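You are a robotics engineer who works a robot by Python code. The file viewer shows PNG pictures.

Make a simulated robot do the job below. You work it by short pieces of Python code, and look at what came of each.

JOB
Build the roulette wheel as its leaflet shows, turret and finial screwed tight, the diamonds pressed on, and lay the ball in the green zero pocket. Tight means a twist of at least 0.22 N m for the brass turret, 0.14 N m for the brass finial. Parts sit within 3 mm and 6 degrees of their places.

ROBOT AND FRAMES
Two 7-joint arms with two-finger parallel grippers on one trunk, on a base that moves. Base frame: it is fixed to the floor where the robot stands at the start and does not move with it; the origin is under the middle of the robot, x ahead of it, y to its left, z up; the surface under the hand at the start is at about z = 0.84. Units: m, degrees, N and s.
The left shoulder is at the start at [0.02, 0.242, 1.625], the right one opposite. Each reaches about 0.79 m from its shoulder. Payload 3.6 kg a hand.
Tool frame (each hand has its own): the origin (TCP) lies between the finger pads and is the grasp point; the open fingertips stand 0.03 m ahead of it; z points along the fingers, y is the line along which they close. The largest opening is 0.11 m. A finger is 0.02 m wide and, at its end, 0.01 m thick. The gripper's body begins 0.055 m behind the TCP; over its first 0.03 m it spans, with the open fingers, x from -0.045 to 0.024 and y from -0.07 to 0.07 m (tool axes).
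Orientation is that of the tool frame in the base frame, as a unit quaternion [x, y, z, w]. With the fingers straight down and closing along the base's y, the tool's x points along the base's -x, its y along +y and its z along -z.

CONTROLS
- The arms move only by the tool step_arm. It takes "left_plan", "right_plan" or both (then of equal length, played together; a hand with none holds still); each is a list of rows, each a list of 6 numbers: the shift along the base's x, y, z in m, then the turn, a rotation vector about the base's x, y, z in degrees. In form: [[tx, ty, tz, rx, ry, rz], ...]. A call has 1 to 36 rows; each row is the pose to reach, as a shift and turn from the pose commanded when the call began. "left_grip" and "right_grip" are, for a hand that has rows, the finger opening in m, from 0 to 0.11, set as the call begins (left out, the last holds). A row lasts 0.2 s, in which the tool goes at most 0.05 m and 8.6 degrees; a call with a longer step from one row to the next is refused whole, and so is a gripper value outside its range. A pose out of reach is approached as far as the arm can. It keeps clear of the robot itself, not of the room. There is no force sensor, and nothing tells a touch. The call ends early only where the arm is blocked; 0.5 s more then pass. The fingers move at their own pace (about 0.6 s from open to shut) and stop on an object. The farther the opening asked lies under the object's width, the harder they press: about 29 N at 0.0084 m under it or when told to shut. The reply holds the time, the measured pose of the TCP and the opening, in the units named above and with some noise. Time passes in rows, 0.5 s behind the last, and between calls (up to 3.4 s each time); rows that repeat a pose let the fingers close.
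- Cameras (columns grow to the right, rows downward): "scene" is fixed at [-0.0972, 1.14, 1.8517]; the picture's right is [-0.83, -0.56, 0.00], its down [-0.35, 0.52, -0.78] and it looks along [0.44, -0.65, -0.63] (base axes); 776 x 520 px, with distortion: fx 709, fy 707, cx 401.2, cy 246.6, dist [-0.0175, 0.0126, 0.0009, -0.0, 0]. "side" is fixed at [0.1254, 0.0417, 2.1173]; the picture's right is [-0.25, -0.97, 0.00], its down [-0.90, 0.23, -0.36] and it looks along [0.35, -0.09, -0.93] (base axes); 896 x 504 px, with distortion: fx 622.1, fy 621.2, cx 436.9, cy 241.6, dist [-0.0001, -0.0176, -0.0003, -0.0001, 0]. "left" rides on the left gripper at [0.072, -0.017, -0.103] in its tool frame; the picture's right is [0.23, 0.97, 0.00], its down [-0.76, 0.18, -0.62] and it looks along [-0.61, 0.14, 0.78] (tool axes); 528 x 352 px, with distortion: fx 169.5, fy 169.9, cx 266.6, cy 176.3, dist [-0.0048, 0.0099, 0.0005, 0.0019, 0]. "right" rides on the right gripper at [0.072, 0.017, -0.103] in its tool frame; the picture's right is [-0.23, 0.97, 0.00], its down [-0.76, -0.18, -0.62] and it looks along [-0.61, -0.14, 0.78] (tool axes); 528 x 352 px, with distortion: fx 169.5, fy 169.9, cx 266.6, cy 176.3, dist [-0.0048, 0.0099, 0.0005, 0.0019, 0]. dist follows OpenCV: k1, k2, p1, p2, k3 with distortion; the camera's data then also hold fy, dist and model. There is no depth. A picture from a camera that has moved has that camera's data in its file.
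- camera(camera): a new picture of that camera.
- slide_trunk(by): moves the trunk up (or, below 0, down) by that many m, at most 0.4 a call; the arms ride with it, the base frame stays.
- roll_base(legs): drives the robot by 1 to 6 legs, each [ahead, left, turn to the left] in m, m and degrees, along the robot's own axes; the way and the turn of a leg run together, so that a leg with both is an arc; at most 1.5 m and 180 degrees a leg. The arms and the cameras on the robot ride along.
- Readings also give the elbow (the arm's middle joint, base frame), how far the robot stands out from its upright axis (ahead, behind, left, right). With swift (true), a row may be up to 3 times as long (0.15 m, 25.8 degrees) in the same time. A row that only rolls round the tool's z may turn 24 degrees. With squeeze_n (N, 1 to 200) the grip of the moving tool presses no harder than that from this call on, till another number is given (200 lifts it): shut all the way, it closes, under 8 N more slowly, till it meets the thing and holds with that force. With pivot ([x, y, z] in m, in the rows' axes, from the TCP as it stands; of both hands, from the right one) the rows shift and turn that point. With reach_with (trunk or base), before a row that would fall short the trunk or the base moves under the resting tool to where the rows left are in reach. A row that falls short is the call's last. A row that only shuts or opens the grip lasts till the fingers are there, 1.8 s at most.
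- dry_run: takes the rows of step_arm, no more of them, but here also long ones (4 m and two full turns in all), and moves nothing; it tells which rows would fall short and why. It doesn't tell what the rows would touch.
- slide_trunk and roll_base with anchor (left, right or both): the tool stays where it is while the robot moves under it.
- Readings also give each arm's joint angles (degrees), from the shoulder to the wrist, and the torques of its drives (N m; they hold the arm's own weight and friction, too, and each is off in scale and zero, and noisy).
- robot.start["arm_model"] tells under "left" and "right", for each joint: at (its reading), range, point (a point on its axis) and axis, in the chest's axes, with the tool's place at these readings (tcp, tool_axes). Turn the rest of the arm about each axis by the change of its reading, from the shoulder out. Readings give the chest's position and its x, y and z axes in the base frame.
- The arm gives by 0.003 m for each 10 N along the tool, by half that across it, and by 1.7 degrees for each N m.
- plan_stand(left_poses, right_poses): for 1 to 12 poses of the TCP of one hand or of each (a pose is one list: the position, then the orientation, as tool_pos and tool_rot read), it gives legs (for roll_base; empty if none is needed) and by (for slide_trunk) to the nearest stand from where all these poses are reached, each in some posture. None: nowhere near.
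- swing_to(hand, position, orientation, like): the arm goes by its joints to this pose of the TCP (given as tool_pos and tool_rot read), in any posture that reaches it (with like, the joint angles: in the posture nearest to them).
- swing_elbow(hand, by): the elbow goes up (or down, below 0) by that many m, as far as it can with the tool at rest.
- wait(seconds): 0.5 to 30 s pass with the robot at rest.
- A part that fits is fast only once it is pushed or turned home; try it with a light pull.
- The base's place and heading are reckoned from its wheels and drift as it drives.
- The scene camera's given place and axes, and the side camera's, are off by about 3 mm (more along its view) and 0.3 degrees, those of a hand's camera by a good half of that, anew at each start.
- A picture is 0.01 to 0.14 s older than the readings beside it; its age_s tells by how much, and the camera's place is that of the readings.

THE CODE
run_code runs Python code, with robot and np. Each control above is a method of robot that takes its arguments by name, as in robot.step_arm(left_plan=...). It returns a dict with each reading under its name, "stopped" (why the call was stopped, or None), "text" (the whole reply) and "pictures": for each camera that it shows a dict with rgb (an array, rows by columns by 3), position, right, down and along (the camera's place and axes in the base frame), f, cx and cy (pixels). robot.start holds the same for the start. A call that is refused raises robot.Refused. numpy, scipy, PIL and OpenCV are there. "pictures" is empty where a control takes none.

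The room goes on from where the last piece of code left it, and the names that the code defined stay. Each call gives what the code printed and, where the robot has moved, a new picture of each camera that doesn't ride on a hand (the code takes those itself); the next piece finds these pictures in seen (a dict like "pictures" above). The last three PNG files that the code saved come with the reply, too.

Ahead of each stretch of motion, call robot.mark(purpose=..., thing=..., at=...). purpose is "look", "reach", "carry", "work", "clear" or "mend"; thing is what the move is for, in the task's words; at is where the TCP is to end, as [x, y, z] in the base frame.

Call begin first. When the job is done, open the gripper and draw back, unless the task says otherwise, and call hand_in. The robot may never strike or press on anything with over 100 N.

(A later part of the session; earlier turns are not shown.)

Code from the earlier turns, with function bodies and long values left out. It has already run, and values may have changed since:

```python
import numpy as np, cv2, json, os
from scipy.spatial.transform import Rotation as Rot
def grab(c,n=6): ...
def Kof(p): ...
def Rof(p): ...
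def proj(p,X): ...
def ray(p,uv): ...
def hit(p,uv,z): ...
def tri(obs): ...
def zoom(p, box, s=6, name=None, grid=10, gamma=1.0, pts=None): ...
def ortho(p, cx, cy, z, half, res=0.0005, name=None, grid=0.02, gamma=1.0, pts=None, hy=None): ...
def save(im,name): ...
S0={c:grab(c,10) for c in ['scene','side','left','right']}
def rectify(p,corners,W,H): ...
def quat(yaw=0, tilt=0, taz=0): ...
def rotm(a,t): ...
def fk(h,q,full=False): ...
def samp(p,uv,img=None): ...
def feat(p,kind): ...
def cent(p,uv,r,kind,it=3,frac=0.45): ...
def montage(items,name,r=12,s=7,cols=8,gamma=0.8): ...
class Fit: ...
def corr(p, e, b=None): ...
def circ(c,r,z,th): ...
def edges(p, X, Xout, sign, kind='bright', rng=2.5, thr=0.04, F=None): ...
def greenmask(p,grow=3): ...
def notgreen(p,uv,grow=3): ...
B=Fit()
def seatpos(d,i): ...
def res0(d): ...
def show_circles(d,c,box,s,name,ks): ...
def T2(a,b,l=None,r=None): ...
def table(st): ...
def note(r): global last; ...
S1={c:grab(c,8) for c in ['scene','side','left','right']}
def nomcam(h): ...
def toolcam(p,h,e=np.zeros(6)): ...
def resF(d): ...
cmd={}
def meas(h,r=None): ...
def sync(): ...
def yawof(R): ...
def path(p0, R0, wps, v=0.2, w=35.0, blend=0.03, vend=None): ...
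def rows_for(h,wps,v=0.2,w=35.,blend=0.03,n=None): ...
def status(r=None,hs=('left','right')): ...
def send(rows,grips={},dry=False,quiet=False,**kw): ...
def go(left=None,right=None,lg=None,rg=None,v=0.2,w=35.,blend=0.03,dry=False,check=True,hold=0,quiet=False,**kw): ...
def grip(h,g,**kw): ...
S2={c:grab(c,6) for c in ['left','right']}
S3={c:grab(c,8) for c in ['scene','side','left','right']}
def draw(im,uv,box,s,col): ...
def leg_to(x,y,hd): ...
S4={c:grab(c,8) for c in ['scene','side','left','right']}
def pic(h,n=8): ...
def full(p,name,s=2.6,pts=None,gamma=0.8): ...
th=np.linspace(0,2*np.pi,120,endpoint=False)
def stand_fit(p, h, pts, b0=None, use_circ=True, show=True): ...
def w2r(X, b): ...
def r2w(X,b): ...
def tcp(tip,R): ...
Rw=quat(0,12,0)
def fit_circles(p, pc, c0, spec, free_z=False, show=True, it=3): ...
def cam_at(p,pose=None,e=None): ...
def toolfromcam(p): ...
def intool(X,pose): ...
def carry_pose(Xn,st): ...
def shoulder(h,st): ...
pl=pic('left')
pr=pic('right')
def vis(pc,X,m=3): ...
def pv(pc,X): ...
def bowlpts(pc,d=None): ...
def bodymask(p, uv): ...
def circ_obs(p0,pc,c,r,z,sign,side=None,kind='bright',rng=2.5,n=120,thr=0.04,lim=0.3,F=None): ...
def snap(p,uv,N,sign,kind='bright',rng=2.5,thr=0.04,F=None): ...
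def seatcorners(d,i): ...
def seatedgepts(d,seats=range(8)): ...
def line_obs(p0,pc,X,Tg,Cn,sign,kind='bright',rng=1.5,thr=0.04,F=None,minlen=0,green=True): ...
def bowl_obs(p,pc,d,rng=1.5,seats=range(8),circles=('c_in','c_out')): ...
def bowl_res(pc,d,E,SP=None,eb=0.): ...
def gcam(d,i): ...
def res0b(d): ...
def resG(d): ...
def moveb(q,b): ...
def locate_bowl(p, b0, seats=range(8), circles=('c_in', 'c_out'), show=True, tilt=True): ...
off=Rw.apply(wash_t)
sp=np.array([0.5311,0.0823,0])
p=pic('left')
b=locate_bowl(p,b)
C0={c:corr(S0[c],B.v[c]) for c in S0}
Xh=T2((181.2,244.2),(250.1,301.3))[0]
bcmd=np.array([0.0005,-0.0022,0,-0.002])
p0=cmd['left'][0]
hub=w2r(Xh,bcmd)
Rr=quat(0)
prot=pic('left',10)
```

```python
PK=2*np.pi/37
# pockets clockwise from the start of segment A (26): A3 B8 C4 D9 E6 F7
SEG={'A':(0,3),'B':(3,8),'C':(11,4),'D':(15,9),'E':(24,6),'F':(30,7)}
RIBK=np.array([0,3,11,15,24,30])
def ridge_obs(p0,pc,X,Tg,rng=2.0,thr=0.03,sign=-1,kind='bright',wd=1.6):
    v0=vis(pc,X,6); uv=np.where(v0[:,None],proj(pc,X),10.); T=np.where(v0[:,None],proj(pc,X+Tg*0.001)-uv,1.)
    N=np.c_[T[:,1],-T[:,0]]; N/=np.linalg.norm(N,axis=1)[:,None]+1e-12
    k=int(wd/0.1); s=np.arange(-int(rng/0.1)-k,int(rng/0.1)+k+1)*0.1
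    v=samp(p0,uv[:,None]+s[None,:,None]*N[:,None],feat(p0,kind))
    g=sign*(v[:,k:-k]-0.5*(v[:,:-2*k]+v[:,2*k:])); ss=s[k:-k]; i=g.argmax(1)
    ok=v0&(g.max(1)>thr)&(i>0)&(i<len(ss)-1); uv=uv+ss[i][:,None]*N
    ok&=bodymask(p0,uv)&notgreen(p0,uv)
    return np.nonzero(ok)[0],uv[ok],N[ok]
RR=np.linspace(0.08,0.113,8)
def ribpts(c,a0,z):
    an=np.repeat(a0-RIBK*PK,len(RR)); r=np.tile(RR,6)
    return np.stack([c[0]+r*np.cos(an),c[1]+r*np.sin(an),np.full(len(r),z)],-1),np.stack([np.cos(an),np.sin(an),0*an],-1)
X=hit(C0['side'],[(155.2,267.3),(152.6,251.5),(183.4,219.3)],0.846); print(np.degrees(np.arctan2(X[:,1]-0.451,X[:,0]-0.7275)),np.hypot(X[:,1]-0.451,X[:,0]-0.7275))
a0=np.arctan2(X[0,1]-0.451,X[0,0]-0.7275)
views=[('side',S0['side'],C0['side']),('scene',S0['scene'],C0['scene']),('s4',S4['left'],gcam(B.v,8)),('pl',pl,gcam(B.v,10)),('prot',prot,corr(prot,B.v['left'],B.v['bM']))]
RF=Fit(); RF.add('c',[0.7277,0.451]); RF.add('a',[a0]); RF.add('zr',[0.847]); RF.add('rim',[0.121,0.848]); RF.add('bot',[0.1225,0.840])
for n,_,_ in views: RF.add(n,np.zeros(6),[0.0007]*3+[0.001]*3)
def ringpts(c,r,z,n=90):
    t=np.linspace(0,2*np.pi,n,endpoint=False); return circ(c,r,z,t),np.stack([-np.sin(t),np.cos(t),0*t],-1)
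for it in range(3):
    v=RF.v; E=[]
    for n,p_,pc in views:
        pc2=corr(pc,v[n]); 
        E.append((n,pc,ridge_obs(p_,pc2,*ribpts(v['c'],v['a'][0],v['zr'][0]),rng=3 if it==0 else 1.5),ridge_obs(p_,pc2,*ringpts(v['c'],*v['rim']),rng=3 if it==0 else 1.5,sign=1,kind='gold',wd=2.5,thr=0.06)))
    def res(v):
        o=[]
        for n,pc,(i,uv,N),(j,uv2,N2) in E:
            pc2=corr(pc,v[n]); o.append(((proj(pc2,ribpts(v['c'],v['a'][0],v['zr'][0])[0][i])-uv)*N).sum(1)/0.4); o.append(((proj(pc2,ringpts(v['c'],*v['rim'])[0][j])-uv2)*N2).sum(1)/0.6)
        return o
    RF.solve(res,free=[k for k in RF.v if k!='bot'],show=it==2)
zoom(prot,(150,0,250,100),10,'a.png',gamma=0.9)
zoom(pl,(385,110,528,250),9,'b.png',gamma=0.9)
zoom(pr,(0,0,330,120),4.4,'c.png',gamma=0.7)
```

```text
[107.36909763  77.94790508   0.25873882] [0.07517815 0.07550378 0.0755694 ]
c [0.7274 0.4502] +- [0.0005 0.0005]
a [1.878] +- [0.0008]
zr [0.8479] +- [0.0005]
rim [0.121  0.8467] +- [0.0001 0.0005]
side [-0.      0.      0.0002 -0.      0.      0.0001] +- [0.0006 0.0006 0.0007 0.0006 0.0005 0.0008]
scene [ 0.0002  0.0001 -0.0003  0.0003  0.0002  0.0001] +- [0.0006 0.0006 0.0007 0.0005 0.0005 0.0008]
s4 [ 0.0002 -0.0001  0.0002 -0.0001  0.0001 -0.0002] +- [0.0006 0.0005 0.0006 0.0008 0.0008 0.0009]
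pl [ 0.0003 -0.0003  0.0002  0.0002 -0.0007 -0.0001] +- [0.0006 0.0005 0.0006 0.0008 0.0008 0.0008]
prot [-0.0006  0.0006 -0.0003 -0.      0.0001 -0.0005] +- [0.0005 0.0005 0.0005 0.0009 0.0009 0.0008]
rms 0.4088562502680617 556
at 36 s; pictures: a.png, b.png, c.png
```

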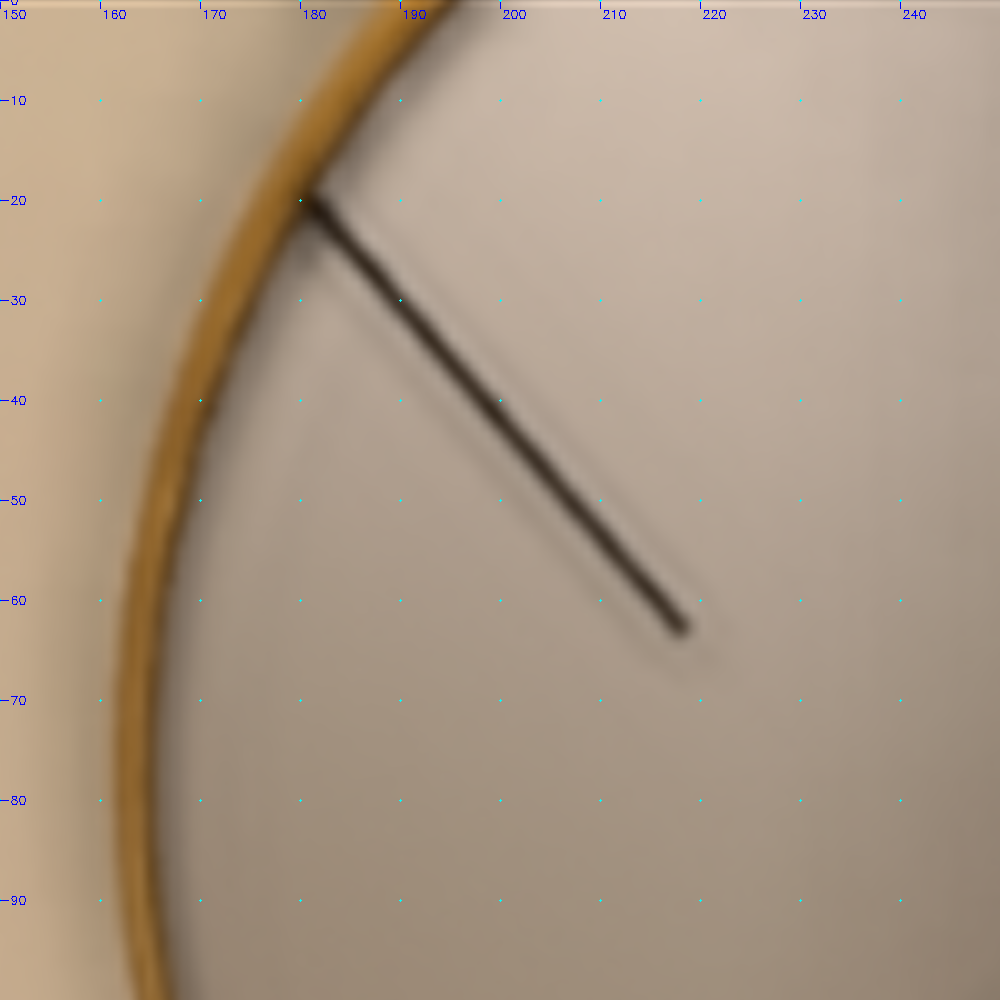

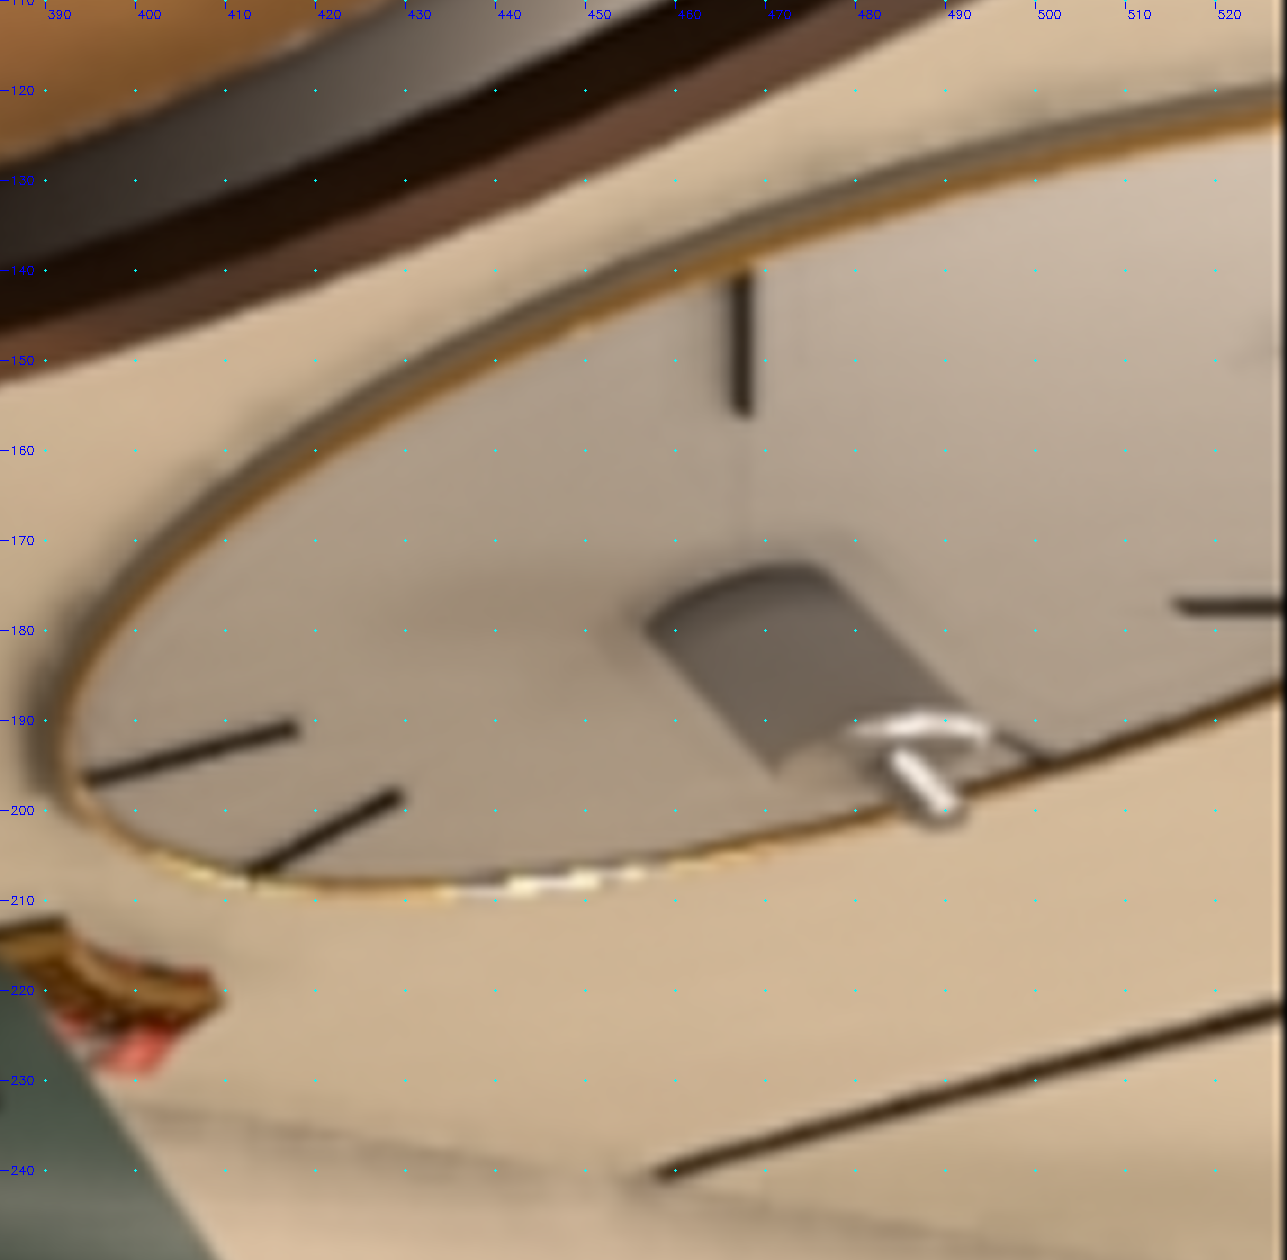

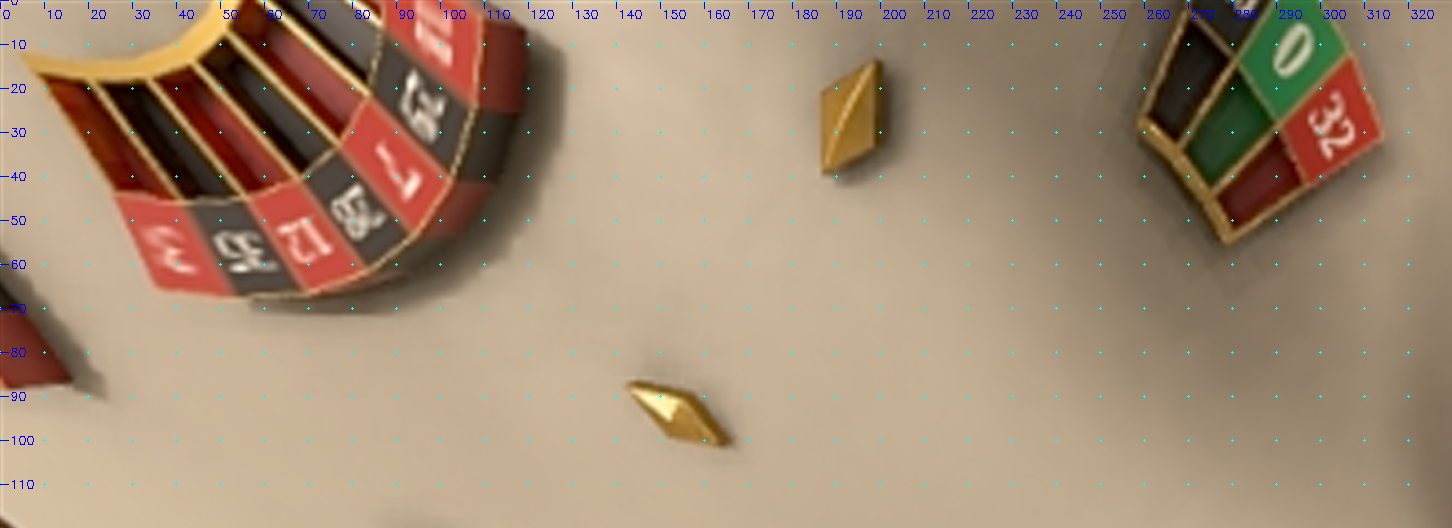

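```python
SM=dict(ri=0.074,rm=0.098,ro=0.119,hi=0.010,hm=0.011,ho=0.015,gap=0.0008)
def segvec(m): return np.array([m[k] for k in ['ri','rm','ro','hi','hm','ho','gap']])
def seg_model(n,sm):
    # local frame: centre of the arc at origin, the start edge at angle 0, running clockwise. rows: kind, point, tangent, outward normal of the side face
    ri,rm,ro,hi,hm,ho,gap=sm; P=[];T=[];K=[];Nn=[]
    def pol(r,a,z,t=0): return [r*np.cos(a)-t*np.sin(a),r*np.sin(a)+t*np.cos(a),z]
    for k in range(n+1):
        a=-k*PK; er=[np.cos(a),np.sin(a),0]; et=np.array([-np.sin(a),np.cos(a),0])
        if 0<k<n:
            for t in (0.2,0.4,0.6,0.8): P.append(pol(rm+(ro-rm)*t,a,hm+(ho-hm)*t)); T.append([np.cos(a),np.sin(a),(ho-hm)/(ro-rm)]); K.append('col'); Nn.append([0,0,0])
            for t in (0.3,0.55,0.8): P.append(pol(ri+(rm-ri)*t,a,hi)); T.append(er); K.append('fret'); Nn.append([0,0,0])
        else:
            s=1 if k==0 else -1
            for t in (0.2,0.5,0.8):
                P.append(pol(rm+(ro-rm)*t,a,hm+(ho-hm)*t,-s*gap)); T.append([np.cos(a),np.sin(a),(ho-hm)/(ro-rm)]); K.append('etop'); Nn.append(s*et)
                P.append(pol(rm+(ro-rm)*t,a,0,-s*gap)); T.append(er); K.append('ebot'); Nn.append(s*et)
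        if k<n:
            for t in (0.3,0.7):
                a2=a-t*PK; e2=np.array([np.cos(a2),np.sin(a2),0]); t2=[-np.sin(a2),np.cos(a2),0]
                for kk,r,z,nn in [('otop',ro,ho,e2),('obot',ro,0,e2),('itop',ri,hi,-e2),('ibot',ri,0,-e2),('mid',rm,hm,0*e2)]:
                    P.append(pol(r,a2,z)); T.append(t2); K.append(kk); Nn.append(nn)
    return np.array(P),np.array(T),np.array(K),np.array(Nn,float)
def place(P,pose,vec=False):
    R=rotm([0,0,1],pose[3]); 
    if len(pose)>4: R=Rot.from_rotvec([pose[4],pose[5],0]).as_matrix()@R
    return P@R.T+(0 if vec else np.array(pose[:3]))
def colsnap(p,uv,N,rng,thr=0.05):
    s=np.arange(-rng-.5,rng+.51,0.125); v=samp(p,uv[:,None]+s[None,:,None]*N[:,None])/255
    g=np.linalg.norm(v[:,8:]-v[:,:-8],axis=-1); ss=s[4:-4]; i=g.argmax(1); ok=(g.max(1)>thr)&(i>0)&(i<len(ss)-1)
    return uv+ss[i][:,None]*N,ok
def fingermask(p,uv,grow=2):
    # grey-green of the robot, not the bright green pocket
    f=p['rgbf']; m=(f[...,1]>f[...,0]*1.05+1)&(f[...,0]>0.55*f[...,1])
    m=cv2.morphologyEx(m.astype(np.uint8),cv2.MORPH_OPEN,np.ones((3,3),np.uint8))
    m=cv2.dilate(m,np.ones((2*grow+1,2*grow+1),np.uint8))>0
    u=np.clip(np.round(uv).astype(int),0,[m.shape[1]-1,m.shape[0]-1]); return ~m[u[:,1],u[:,0]]
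def seg_obs(p,pc,n,sm,pose,rng=1.5,kinds=None):
    P,T,K,Nn=seg_model(n,sm); X=place(P,pose); T=place(T,pose,True); Nn=place(Nn,pose,True)
    v0=vis(pc,X,4); vw=pc['position']-X; vw/=np.linalg.norm(vw,axis=1)[:,None]; f=(vw*Nn).sum(1)
    use=np.isin(K,['col','fret','mid'])|(np.isin(K,['etop','otop','itop'])&(f<-0.02))|(np.isin(K,['ebot','obot','ibot'])&(f>0.08))
    if kinds: use&=np.isin(K,kinds)
    uv=np.where(v0[:,None],proj(pc,X),10.); D=np.where(v0[:,None],proj(pc,X+T*0.001)-uv,1.); N=np.c_[D[:,1],-D[:,0]]; N/=np.linalg.norm(N,axis=1)[:,None]+1e-12
    uv2,ok=colsnap(p,uv,N,rng)
    fr=K=='fret'; i,u3,_=ridge_obs(p,pc,X[fr],T[fr],rng=rng,thr=0.05,sign=1,wd=1.8); idx=np.nonzero(fr)[0]; ok[fr]=False; ok[idx[i]]=True; uv2[idx[i]]=u3
    ok&=use&v0&bodymask(p,uv2)&fingermask(p,uv2)
    return np.nonzero(ok)[0],uv2[ok],N[ok]
def seg_init(pc,n,uv_start,uv_end,z=0.855,r=0.119):
    # outer top corners at the start and the end
    A,Bp=hit(pc,[uv_start,uv_end],z); m=(A+Bp)/2; ch=(Bp-A)[:2]; ch/=np.linalg.norm(ch); inw=np.array([ch[1],-ch[0]])
    c=m[:2]+inw*r*np.cos(n*PK/2); return np.array([c[0],c[1],0.840,np.arctan2(-inw[1],-inw[0])+n*PK/2])
sideC=corr(S4['side'],B.v['side']); side0=C0['side']
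SP0={'F':seg_init(sideC,7,(581,295.5),(634.7,271.5)),'C':seg_init(sideC,4,(665.5,294),(662.5,260.7)),'A':seg_init(side0,3,(499,303),(479.5,285.5)),
     'B':seg_init(side0,8,(242.5,328.3),(255,399)),'D':seg_init(side0,9,(100,397.7),(183,391.5)),'E':seg_init(side0,6,(147,167),(197.5,168.5))}
for k,v_ in SP0.items(): print(k,v_.round(4),np.degrees(v_[3]).round(1))
allp=np.vstack([pv(sideC,place(seg_model(SEG[k][1],segvec(SM))[0],SP0[k])) for k in SP0])
save(np.vstack([zoom(S0['side'],(90,310,290,425),7,grid=0,pts=allp),zoom(S4['side'],(490,250,690,320),7,grid=0,pts=allp),zoom(S0['side'],(400,270,600,310),7,grid=0,pts=allp),zoom(S0['side'],(90,155,290,190),7,grid=0,pts=allp)]),'a.png')
```

```text
F [ 0.3237 -0.4216  0.84    0.7584] 43.5
C [ 0.3704 -0.6324  0.84    1.6079] 92.1
A [ 0.5221 -0.2538  0.84    2.3741] 136.0
B [ 0.4444  0.448   0.84   -0.8681] -49.7
D [0.3532 0.5865 0.84   0.5844] 33.5
E [0.8343 0.489  0.84   0.2186] 12.5
at 36 s; pictures: a.png
```

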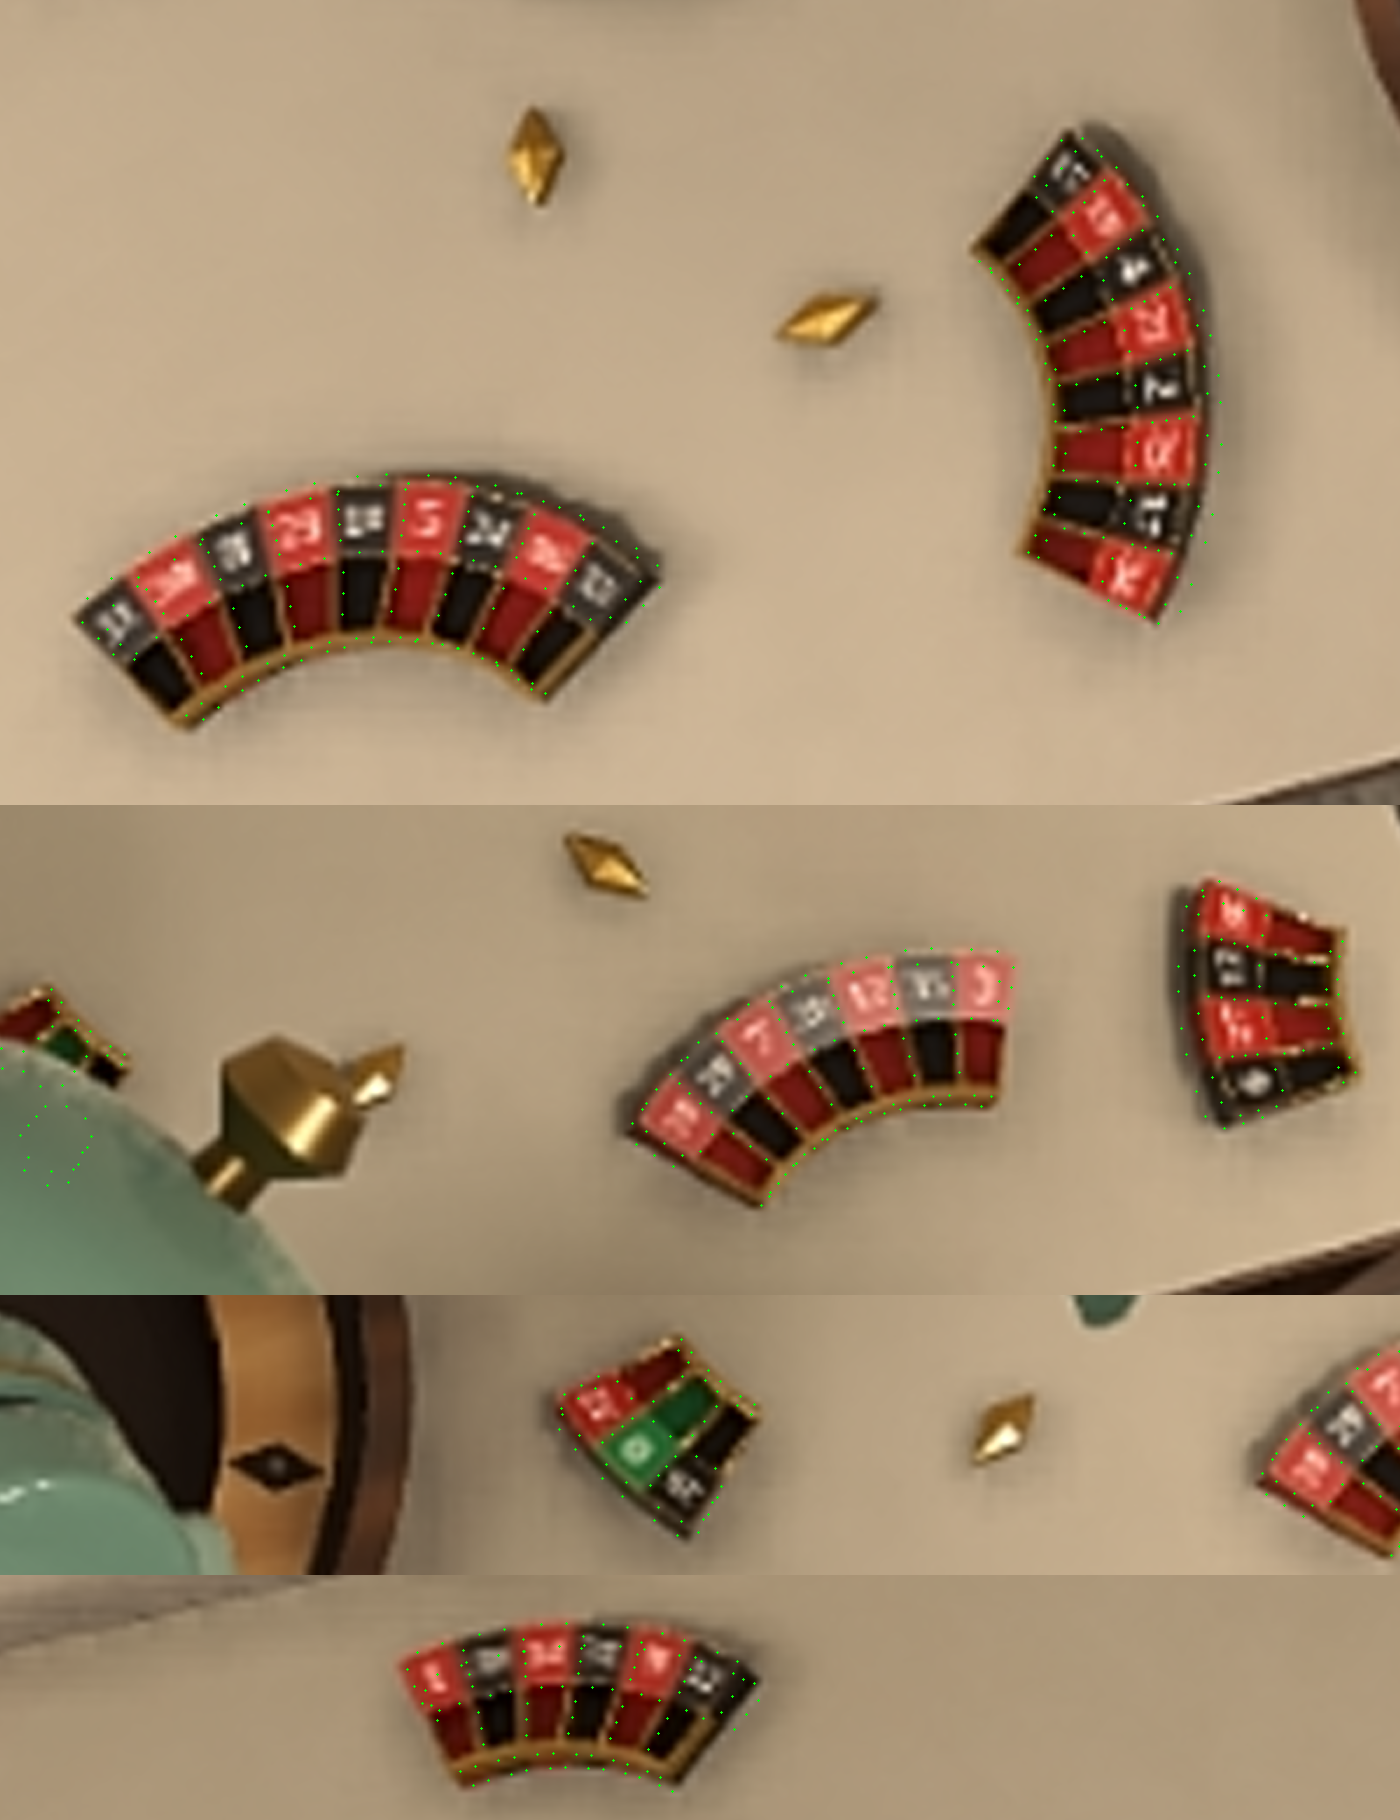

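```python
d=B.v
SV=[('side0',S0['side'],C0['side'],'ABCDE'),('side4',S4['side'],sideC,'CF'),('scene',S0['scene'],C0['scene'],'BDE'),('r0',S0['right'],gcam(d,1),'ACF'),('r1',S1['right'],gcam(d,3),'CF'),('r3',S3['right'],gcam(d,7),'CF'),
    ('pr',pr,gcam(d,11),'AF'),('l1',S1['left'],gcam(d,2),'ABD'),('l3',S3['left'],gcam(d,6),'B'),('l2',S2['left'],gcam(d,4),'BD')]
SF=Fit(); SF.add('sm',segvec(SM),[0.002]*3+[0.003]*3+[0.0005]); SF.add('zt',[0.840],0.002)
for k in SP0: SF.add(k,SP0[k][[0,1,3]])
for n,*_ in SV: SF.add('v'+n,np.zeros(6),[0.0006]*3+[0.0008]*3)
def spose(v,k): return np.array([v[k][0],v[k][1],v['zt'][0],v[k][2]])
for it in range(4):
    v=SF.v; E=[(n,pc,k,seg_obs(p_,corr(pc,v['v'+n]),SEG[k][1],v['sm'],spose(v,k),rng=[2.5,1.5,1.2,1.0][it])) for n,p_,pc,ks in SV for k in ks]
    def res(v):
        X={k:place(seg_model(SEG[k][1],v['sm'])[0],spose(v,k)) for k in SP0}; cams={n:corr(pc,v['v'+n]) for n,_,pc,_ in SV}
        return [((proj(cams[n],X[k][i])-uv)*N).sum(1)/0.3 for n,pc,k,(i,uv,N) in E if len(i)]
    SF.solve(res,nfev=6)
v=SF.v
for k in ['sm','zt']+list(SP0): print(k,v[k].round(4),SF.sd[k].round(4))
print(SF.rms)
def segpts(pc,k,pose,sm=None): return pv(pc,place(seg_model(SEG[k][1],SF.v['sm'] if sm is None else sm)[0],pose))
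zoom(pr,(0,0,130,80),10,'a.png',grid=0,gamma=0.7,pts=segpts(corr(SV[6][2],v['vpr']),'F',spose(v,'F')))
zoom(S1['right'],(90,90,250,165),9,'b.png',grid=0,gamma=0.7,pts=np.vstack([segpts(corr(SV[4][2],v['vr1']),k,spose(v,k)) for k in 'CF']))
```

```text
sm [0.0746 0.0968 0.1169 0.0127 0.0128 0.0169 0.0018] [0.0001 0.0001 0.0001 0.0001 0.0001 0.0002 0.0001]
zt [0.839] [0.0003]
F [ 0.323  -0.4199  0.7428] [0.0003 0.0003 0.0012]
C [ 0.3726 -0.6334  1.6414] [0.0004 0.0004 0.0029]
A [ 0.5163 -0.2559  2.3243] [0.0006 0.0004 0.005 ]
B [ 0.4471  0.4494 -0.8856] [0.0003 0.0003 0.0013]
D [0.3518 0.5875 0.5916] [0.0003 0.0003 0.0012]
E [0.8345 0.4871 0.2541] [0.0005 0.0005 0.0033]
1.0931034931020307
at 36 s; pictures: a.png, b.png
```

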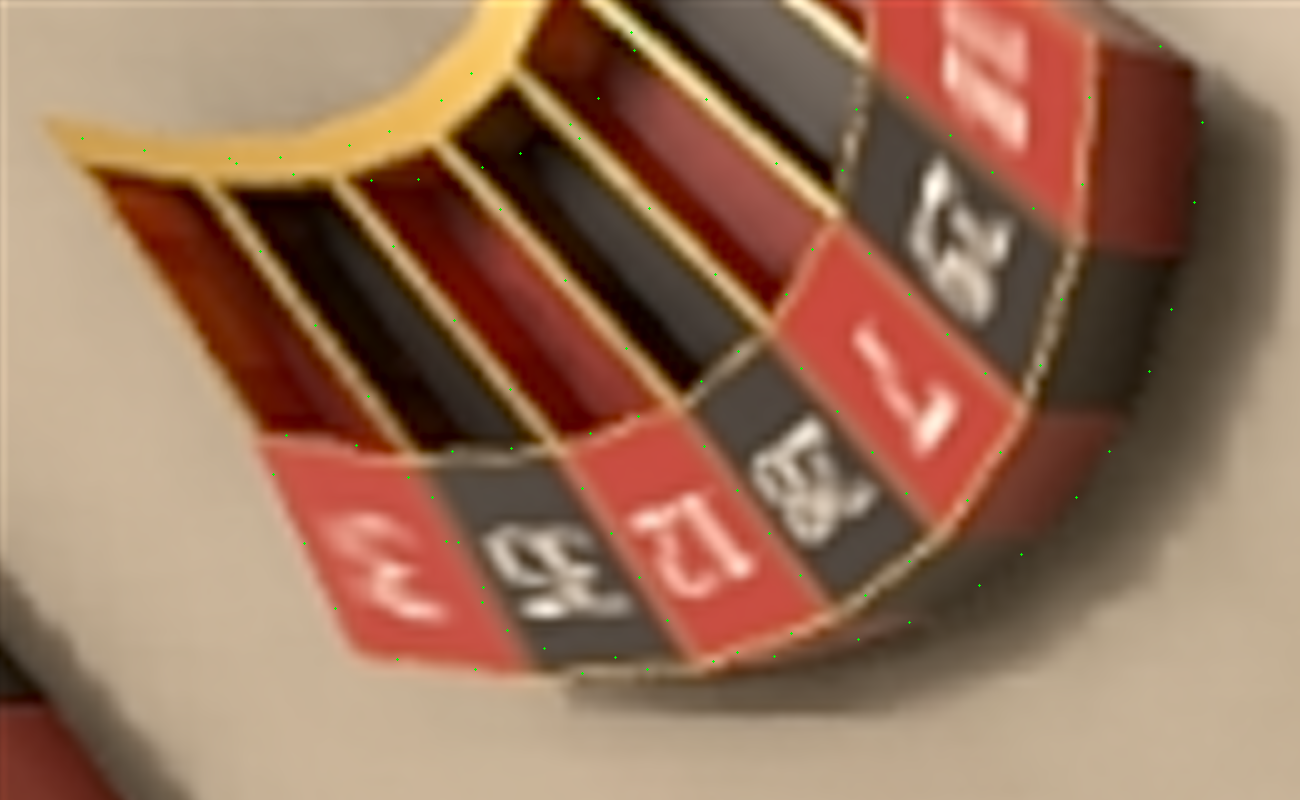

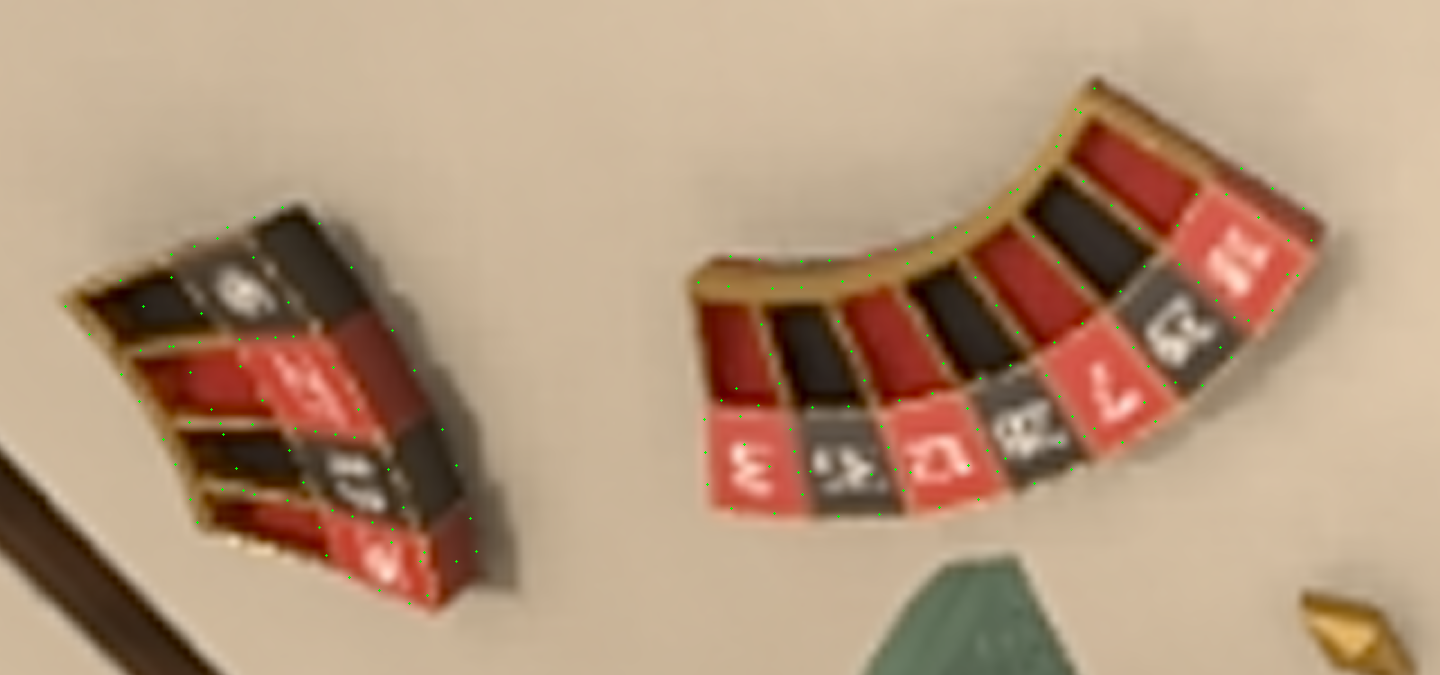

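```python
RIM=RF.v['rim'].copy(); ZR=RF.v['zr'][0]
def rotor_local():
    X,T=ribpts([0,0],0.,0.); Y,U=ringpts([0,0],RIM[0],RIM[1]-ZR); return X,T,Y,U
RL=rotor_local()
def fit_rotor(p,pc,pose0,sig=(0.004,0.004,0.0015,0.05,0.003,0.003),show=True,rim=True,rngs=(3.5,1.5,1.2),ribs=range(6)):
    # pose: centre at rib height, angle of A's start rib, tilt x, tilt y
    F=Fit(); F.add('p',list(pose0)+[0,0][:6-len(pose0)],sig); X,T,Y,U=RL
    for rg in rngs:
        q=F.v['p']; i,uv,N=ridge_obs(p,pc,place(X,q),place(T,q,True),rng=rg); m=np.isin(i//len(RR),list(ribs)); i,uv,N=i[m],uv[m],N[m]
        j,uv2,N2=ridge_obs(p,pc,place(Y,q),place(U,q,True),rng=min(rg,2.5),sign=1,kind='gold',wd=2.5,thr=0.06)
        if not rim: j,uv2,N2=j[:0],uv2[:0],N2[:0]
        F.solve(lambda v:[((proj(pc,place(X,v['p'])[i])-uv)*N).sum(1)/0.3,((proj(pc,place(Y,v['p'])[j])-uv2)*N2).sum(1)/0.7])
    q=F.v['p']
    if show: print('rotor',q[:3].round(4),'ang %.2f'%np.degrees(q[3]),'tilt',np.degrees(q[4:]).round(2),'sd mm',(F.sd['p'][:3]*1000).round(2),'rms %.2f'%F.rms,len(i),len(j))
    return q
q=fit_rotor(prot,cam_at(prot),[0.726,0.4525,0.848,1.878])
Rg=quat(-85); g=np.array([q[0],q[1],q[2]+0.0355])
robot.mark(purpose='reach',thing='rotor',at=list(g))
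go(left=[(g+[0,0,0.012],Rg),(g,Rg)],v=0.15,w=38,blend=0.02)
pa=pic('left'); qa=fit_rotor(pa,cam_at(pa),q); print('offset from TCP mm',((qa[:2]-cmd['left'][0][:2])*1000).round(2))
full(pa,'a.png')
```

```text
rotor [0.7248 0.4526 0.8479] ang 107.76 tilt [0.14 0.01] sd mm [0.09 0.09 0.2 ] rms 0.36 37 56
left pos [0.7244 0.453  0.8826] yaw -84.9 err mm [-0.4  0.4 -0.8] deg [-0.01  0.32  0.11] w 0.0554 
   q [50.1, 32.2, -40.9, 54.0, 80.8, -102.0, -42.6] elbow [0.4418, 0.4831, 1.1219] 
   tq [13.13, 4.46, 4.26, 3.89, -0.02, 0.03, 0.16]
t 39.6 stopped None ["left joints allow a turn about the tool's z of: [130.0, -220.0]"] chest [0.1901, 0.1029, 1.2955]
rotor [0.7245 0.4522 0.848 ] ang 107.55 tilt [ 0.04 -0.06] sd mm [0.09 0.1  0.15] rms 0.51 25 31
offset from TCP mm [-0.32 -0.42]
at 40 s; pictures: scene, side, a.png
```

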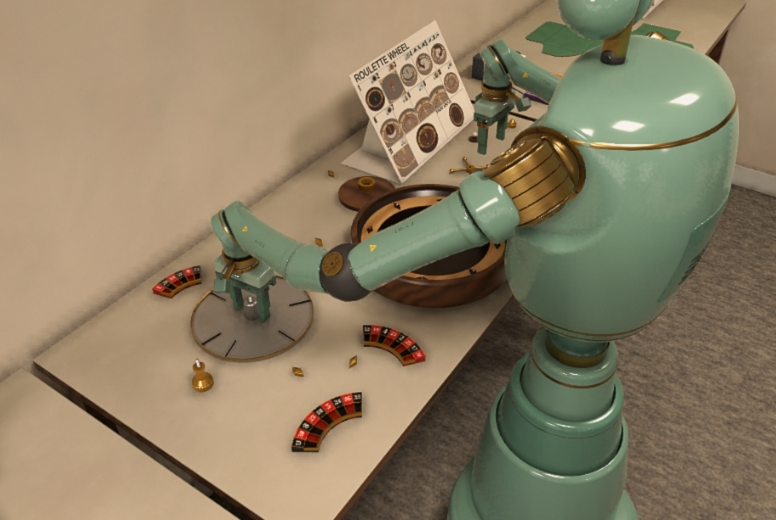

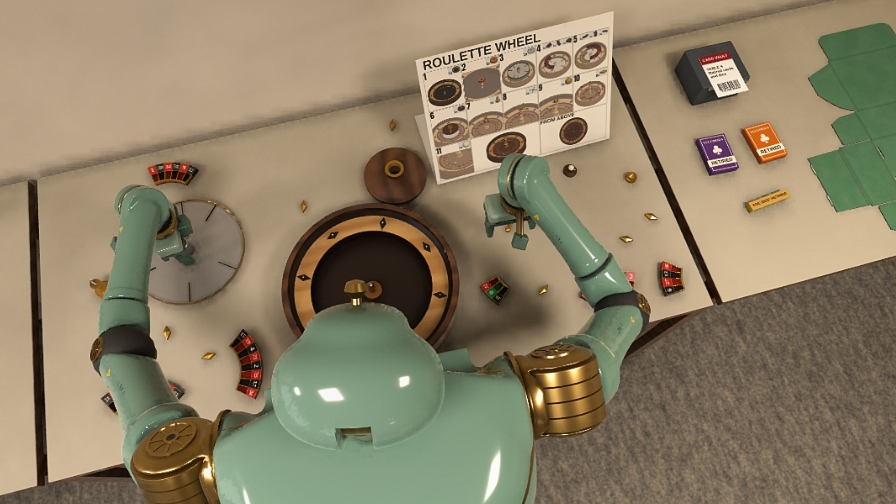

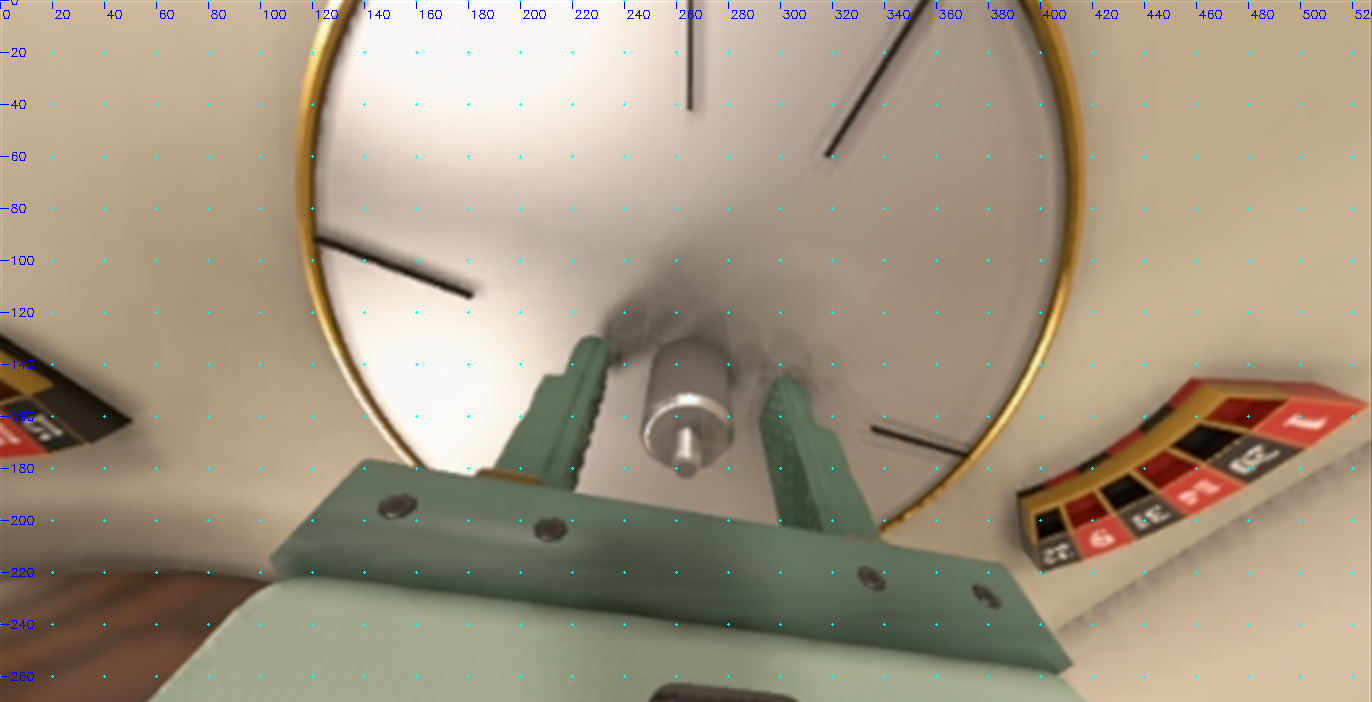

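```python
grip('left',0.0,squeeze_n=200)
pb=pic('left'); qb=fit_rotor(pb,cam_at(pb),qa)
def pose_in_tool(q,pose):
    R=Rot.from_rotvec([q[4],q[5],0])*Rot.from_rotvec([0,0,q[3]]); return intool(q[:3],pose),pose[1].inv()*R
def pose_from_tool(it,pose):
    R=pose[1]*it[1]; z=R.as_matrix()[:,2]; ax=np.cross([0,0,1],z); s=np.linalg.norm(ax); tv=ax/s*np.arcsin(s) if s>1e-9 else np.zeros(3)
    Rz=Rot.from_rotvec(tv).inv()*R
    return np.array([*(pose[0]+pose[1].apply(it[0])),Rz.as_rotvec()[2],tv[0],tv[1]])
rot_t=pose_in_tool(qb,pb['cmd']); print(rot_t[0])
Rp=quat(0); sp=np.array([0.5312,0.0824,0])
tgt=sp+[0,0,0.9235]-Rp.apply(rot_t[0])
robot.mark(purpose='carry',thing='rotor',at=[0.531,0.082,0.91])
p0=cmd['left'][0]
go(left=[(p0+[0,0,0.05],None),(p0+[-0.01,-0.02,0.10],quat(-80)),([tgt[0]+0.015,tgt[1]+0.03,0.982],quat(-4)),(tgt,Rp)],v=0.17,blend=0.025)
ph=pic('left',10); full(ph,'a.png',pts=bowlpts(moveb(cam_at(ph),np.array([0,-0.0026,0,-0.007]))))
pr=pic('right'); full(pr,'b.png')
```

```text
left pos [0.7245 0.4529 0.8821] yaw -84.9 err mm [-0.3  0.3 -1.3] deg [-0.09  0.24  0.11] w 0.0279 
   q [50.1, 32.1, -40.9, 54.0, 80.7, -101.8, -42.7] elbow [0.4418, 0.4831, 1.1219] 
   tq [14.22, 4.96, 4.72, 3.98, -0.22, 0.19, 0.13]
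t 40.2 stopped None ["left joints allow a turn about the tool's z of: [130.0, -220.0]"] chest [0.1901, 0.1029, 1.2954]
rotor [0.725  0.4521 0.8482] ang 107.60 tilt [-0.24 -0.07] sd mm [0.08 0.08 0.13] rms 0.51 26 37
[-0.00056745  0.00017592  0.03523003]
left pos [0.5309 0.0825 0.958 ] yaw -0.0 err mm [ 0.3  0.3 -0.7] deg [0.   0.11 0.  ] w 0.0277 
   q [57.9, 11.5, -77.0, 100.6, 99.2, -124.3, 128.1] elbow [0.4759, 0.3652, 1.1137] 
   tq [13.49, -3.27, 7.85, 4.67, -0.14, 0.13, 0.14]
t 44.2 stopped None ["left joints allow a turn about the tool's z of: [310.0, -40.0]"] chest [0.1915, 0.1021, 1.2954]
at 44 s; pictures: scene, side, a.png, b.png
```

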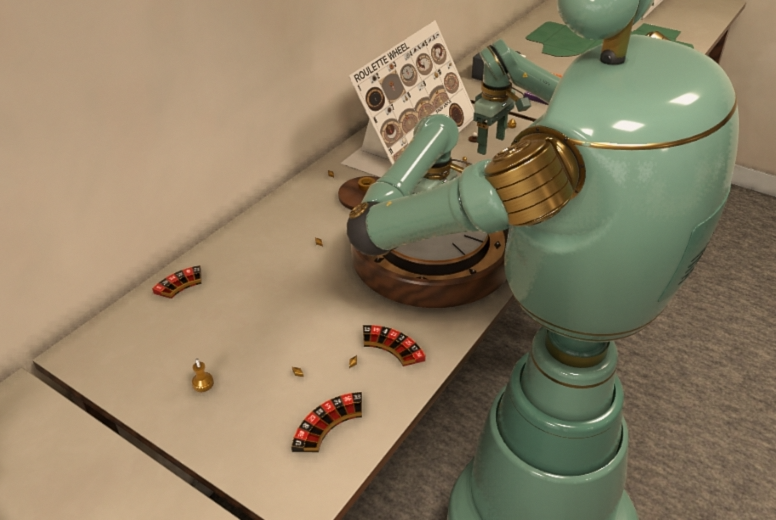

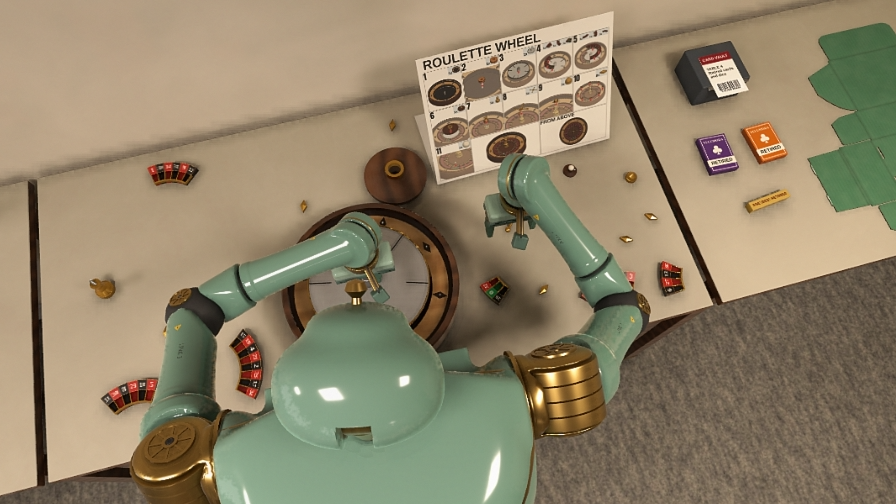

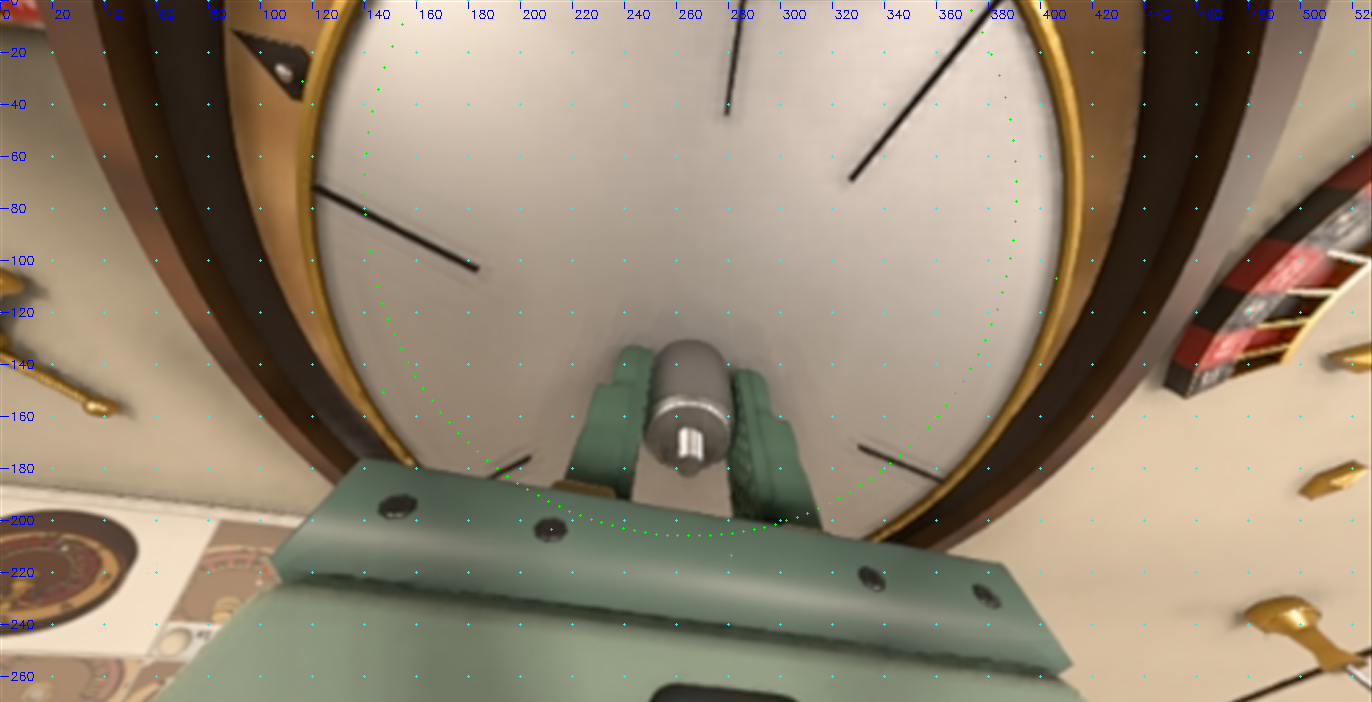

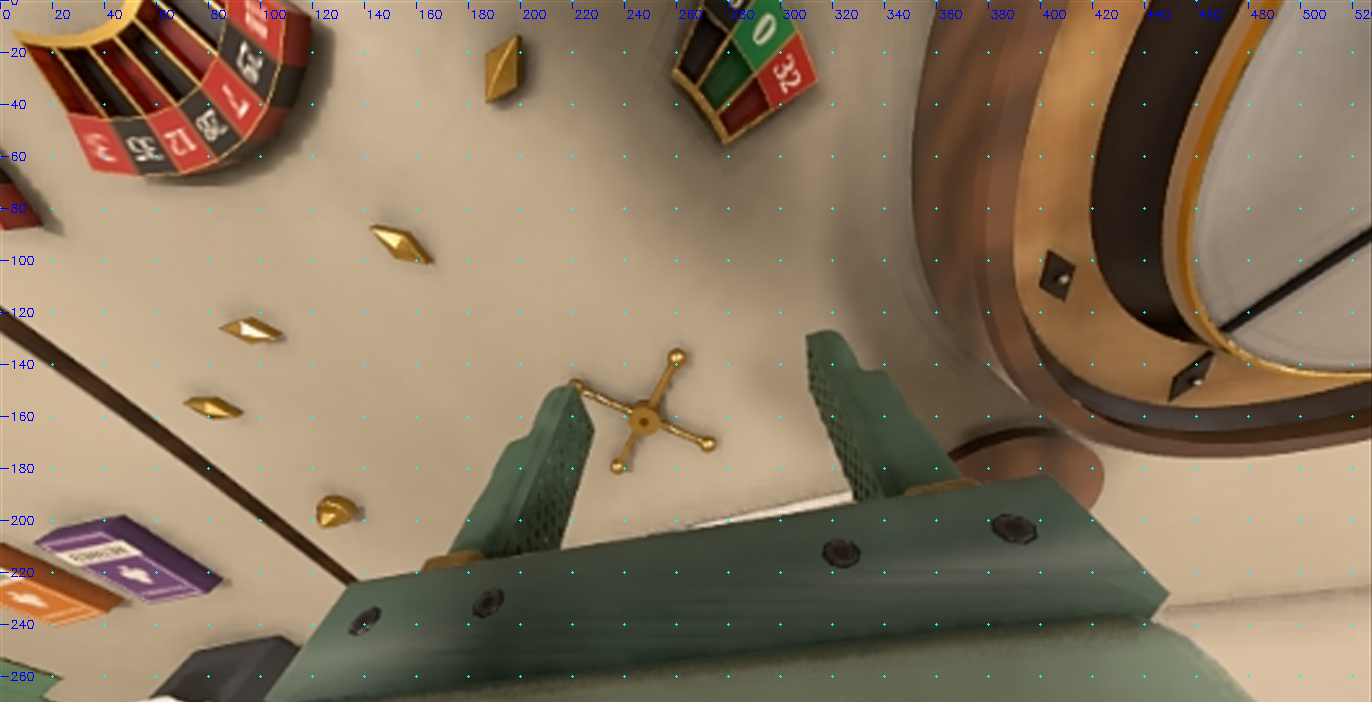

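```python
def rotor_angle_search(p,pc,pose,span=20,step=0.5):
    X=RL[0]; best=[]; Fd=feat(p,'bright')
    for da in np.arange(-span,span+.01,step):
        q=np.array(pose,float); q[3]+=np.radians(da); Y=place(X,q); m=vis(pc,Y,6)
        if m.sum()<4: continue
        uv=proj(pc,Y[m]); ok=bodymask(p,uv)&notgreen(p,uv)
        q1=q.copy(); q1[3]+=0.045; q2=q.copy(); q2[3]-=0.045
        sc=np.minimum(samp(p,proj(pc,place(X,q1)[m]),Fd),samp(p,proj(pc,place(X,q2)[m]),Fd))-samp(p,uv,Fd)
        best.append((sc[ok].clip(-0.1,0.2).sum(),da))
    da=max(best)[1]; q=np.array(pose,float); q[3]+=np.radians(da); return q
q0=rotor_angle_search(ph,cam_at(ph),pose_from_tool(rot_t,ph['cmd'])); 
qh=fit_rotor(ph,cam_at(ph),q0); rot_t=pose_in_tool(qh,ph['cmd']); print(rot_t[0])
# calibrate the rim's silhouette on earlier pictures
refs=[gcam(B.v,i) for i in (8,10,11,12,5,13)]
F=Fit(); F.add('c',[0.179,0.9115])
for it in range(3):
    E=[(q,)+circ_obs(q,q,B.v['bc'],*F.v['c'],1,'far',rng=2.5,thr=0.05,lim=0.3) for q in refs]
    F.solve(lambda v:[((proj(q,circ(B.v['bc'],*v['c'],t))-uv)*N).sum(1)/0.6 for q,t,uv,N in E if len(t)])
print('c_top',F.v['c'],F.sd['c'],F.rms); B.v['c_top']=F.v['c']
def bowl_obs(p,pc,d,rng=1.5,seats=range(8),circles=('c_in','c_out')):
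    E=[]
    for k,sg,side in [('c_in',1,None),('c_out',-1,'far'),('c_top',1,'far')]:
        if k in circles: E.append((k,)+circ_obs(p,pc,d['bc'],*d[k],sg,side,rng=rng,n=120,thr=0.06))
    X,Tg,Cn=seatedgepts(d); i,uv,N=line_obs(p,pc,X,Tg,Cn,1,rng=rng,thr=0.06,minlen=1.8)
    m=np.isin(i//12,list(seats)); E.append(('seat',i[m],uv[m],N[m]))
    return E
b=locate_bowl(ph,np.array([0,-0.0026,0,-0.005]),seats=[6],circles=('c_out','c_top'))
print('spindle',w2r([*B.v['bc'],0.903],b),'rotor',qh[:3])
full(ph,'a.png',pts=np.vstack([pv(ph['cam'],circ(B.v['bc'],*B.v[k],th)) for k in ('c_out','c_top')]+[pv(cam_at(ph),place(RL[2],qh))]))
```

```text
rotor [0.5315 0.0823 0.923 ] ang -174.42 tilt [ 0.16 -0.76] sd mm [0.08 0.08 0.13] rms 0.64 30 38
[-8.47958961e-04  6.48645876e-05  3.56978704e-02]
c_top [0.17865686 0.9118907 ] [0.00015557 0.00018221] 0.45458238594540373
b mm [ 0.12 -0.71  0.92 -0.3 ] sd [0.55 0.42 0.09 3.07] tilt deg [0.01 0.04] rms 0.44 [43, 27, 6]
spindle [0.53121766 0.08051454 0.90207596] rotor [0.53148051 0.08228894 0.92303216]
at 44 s; pictures: a.png
```

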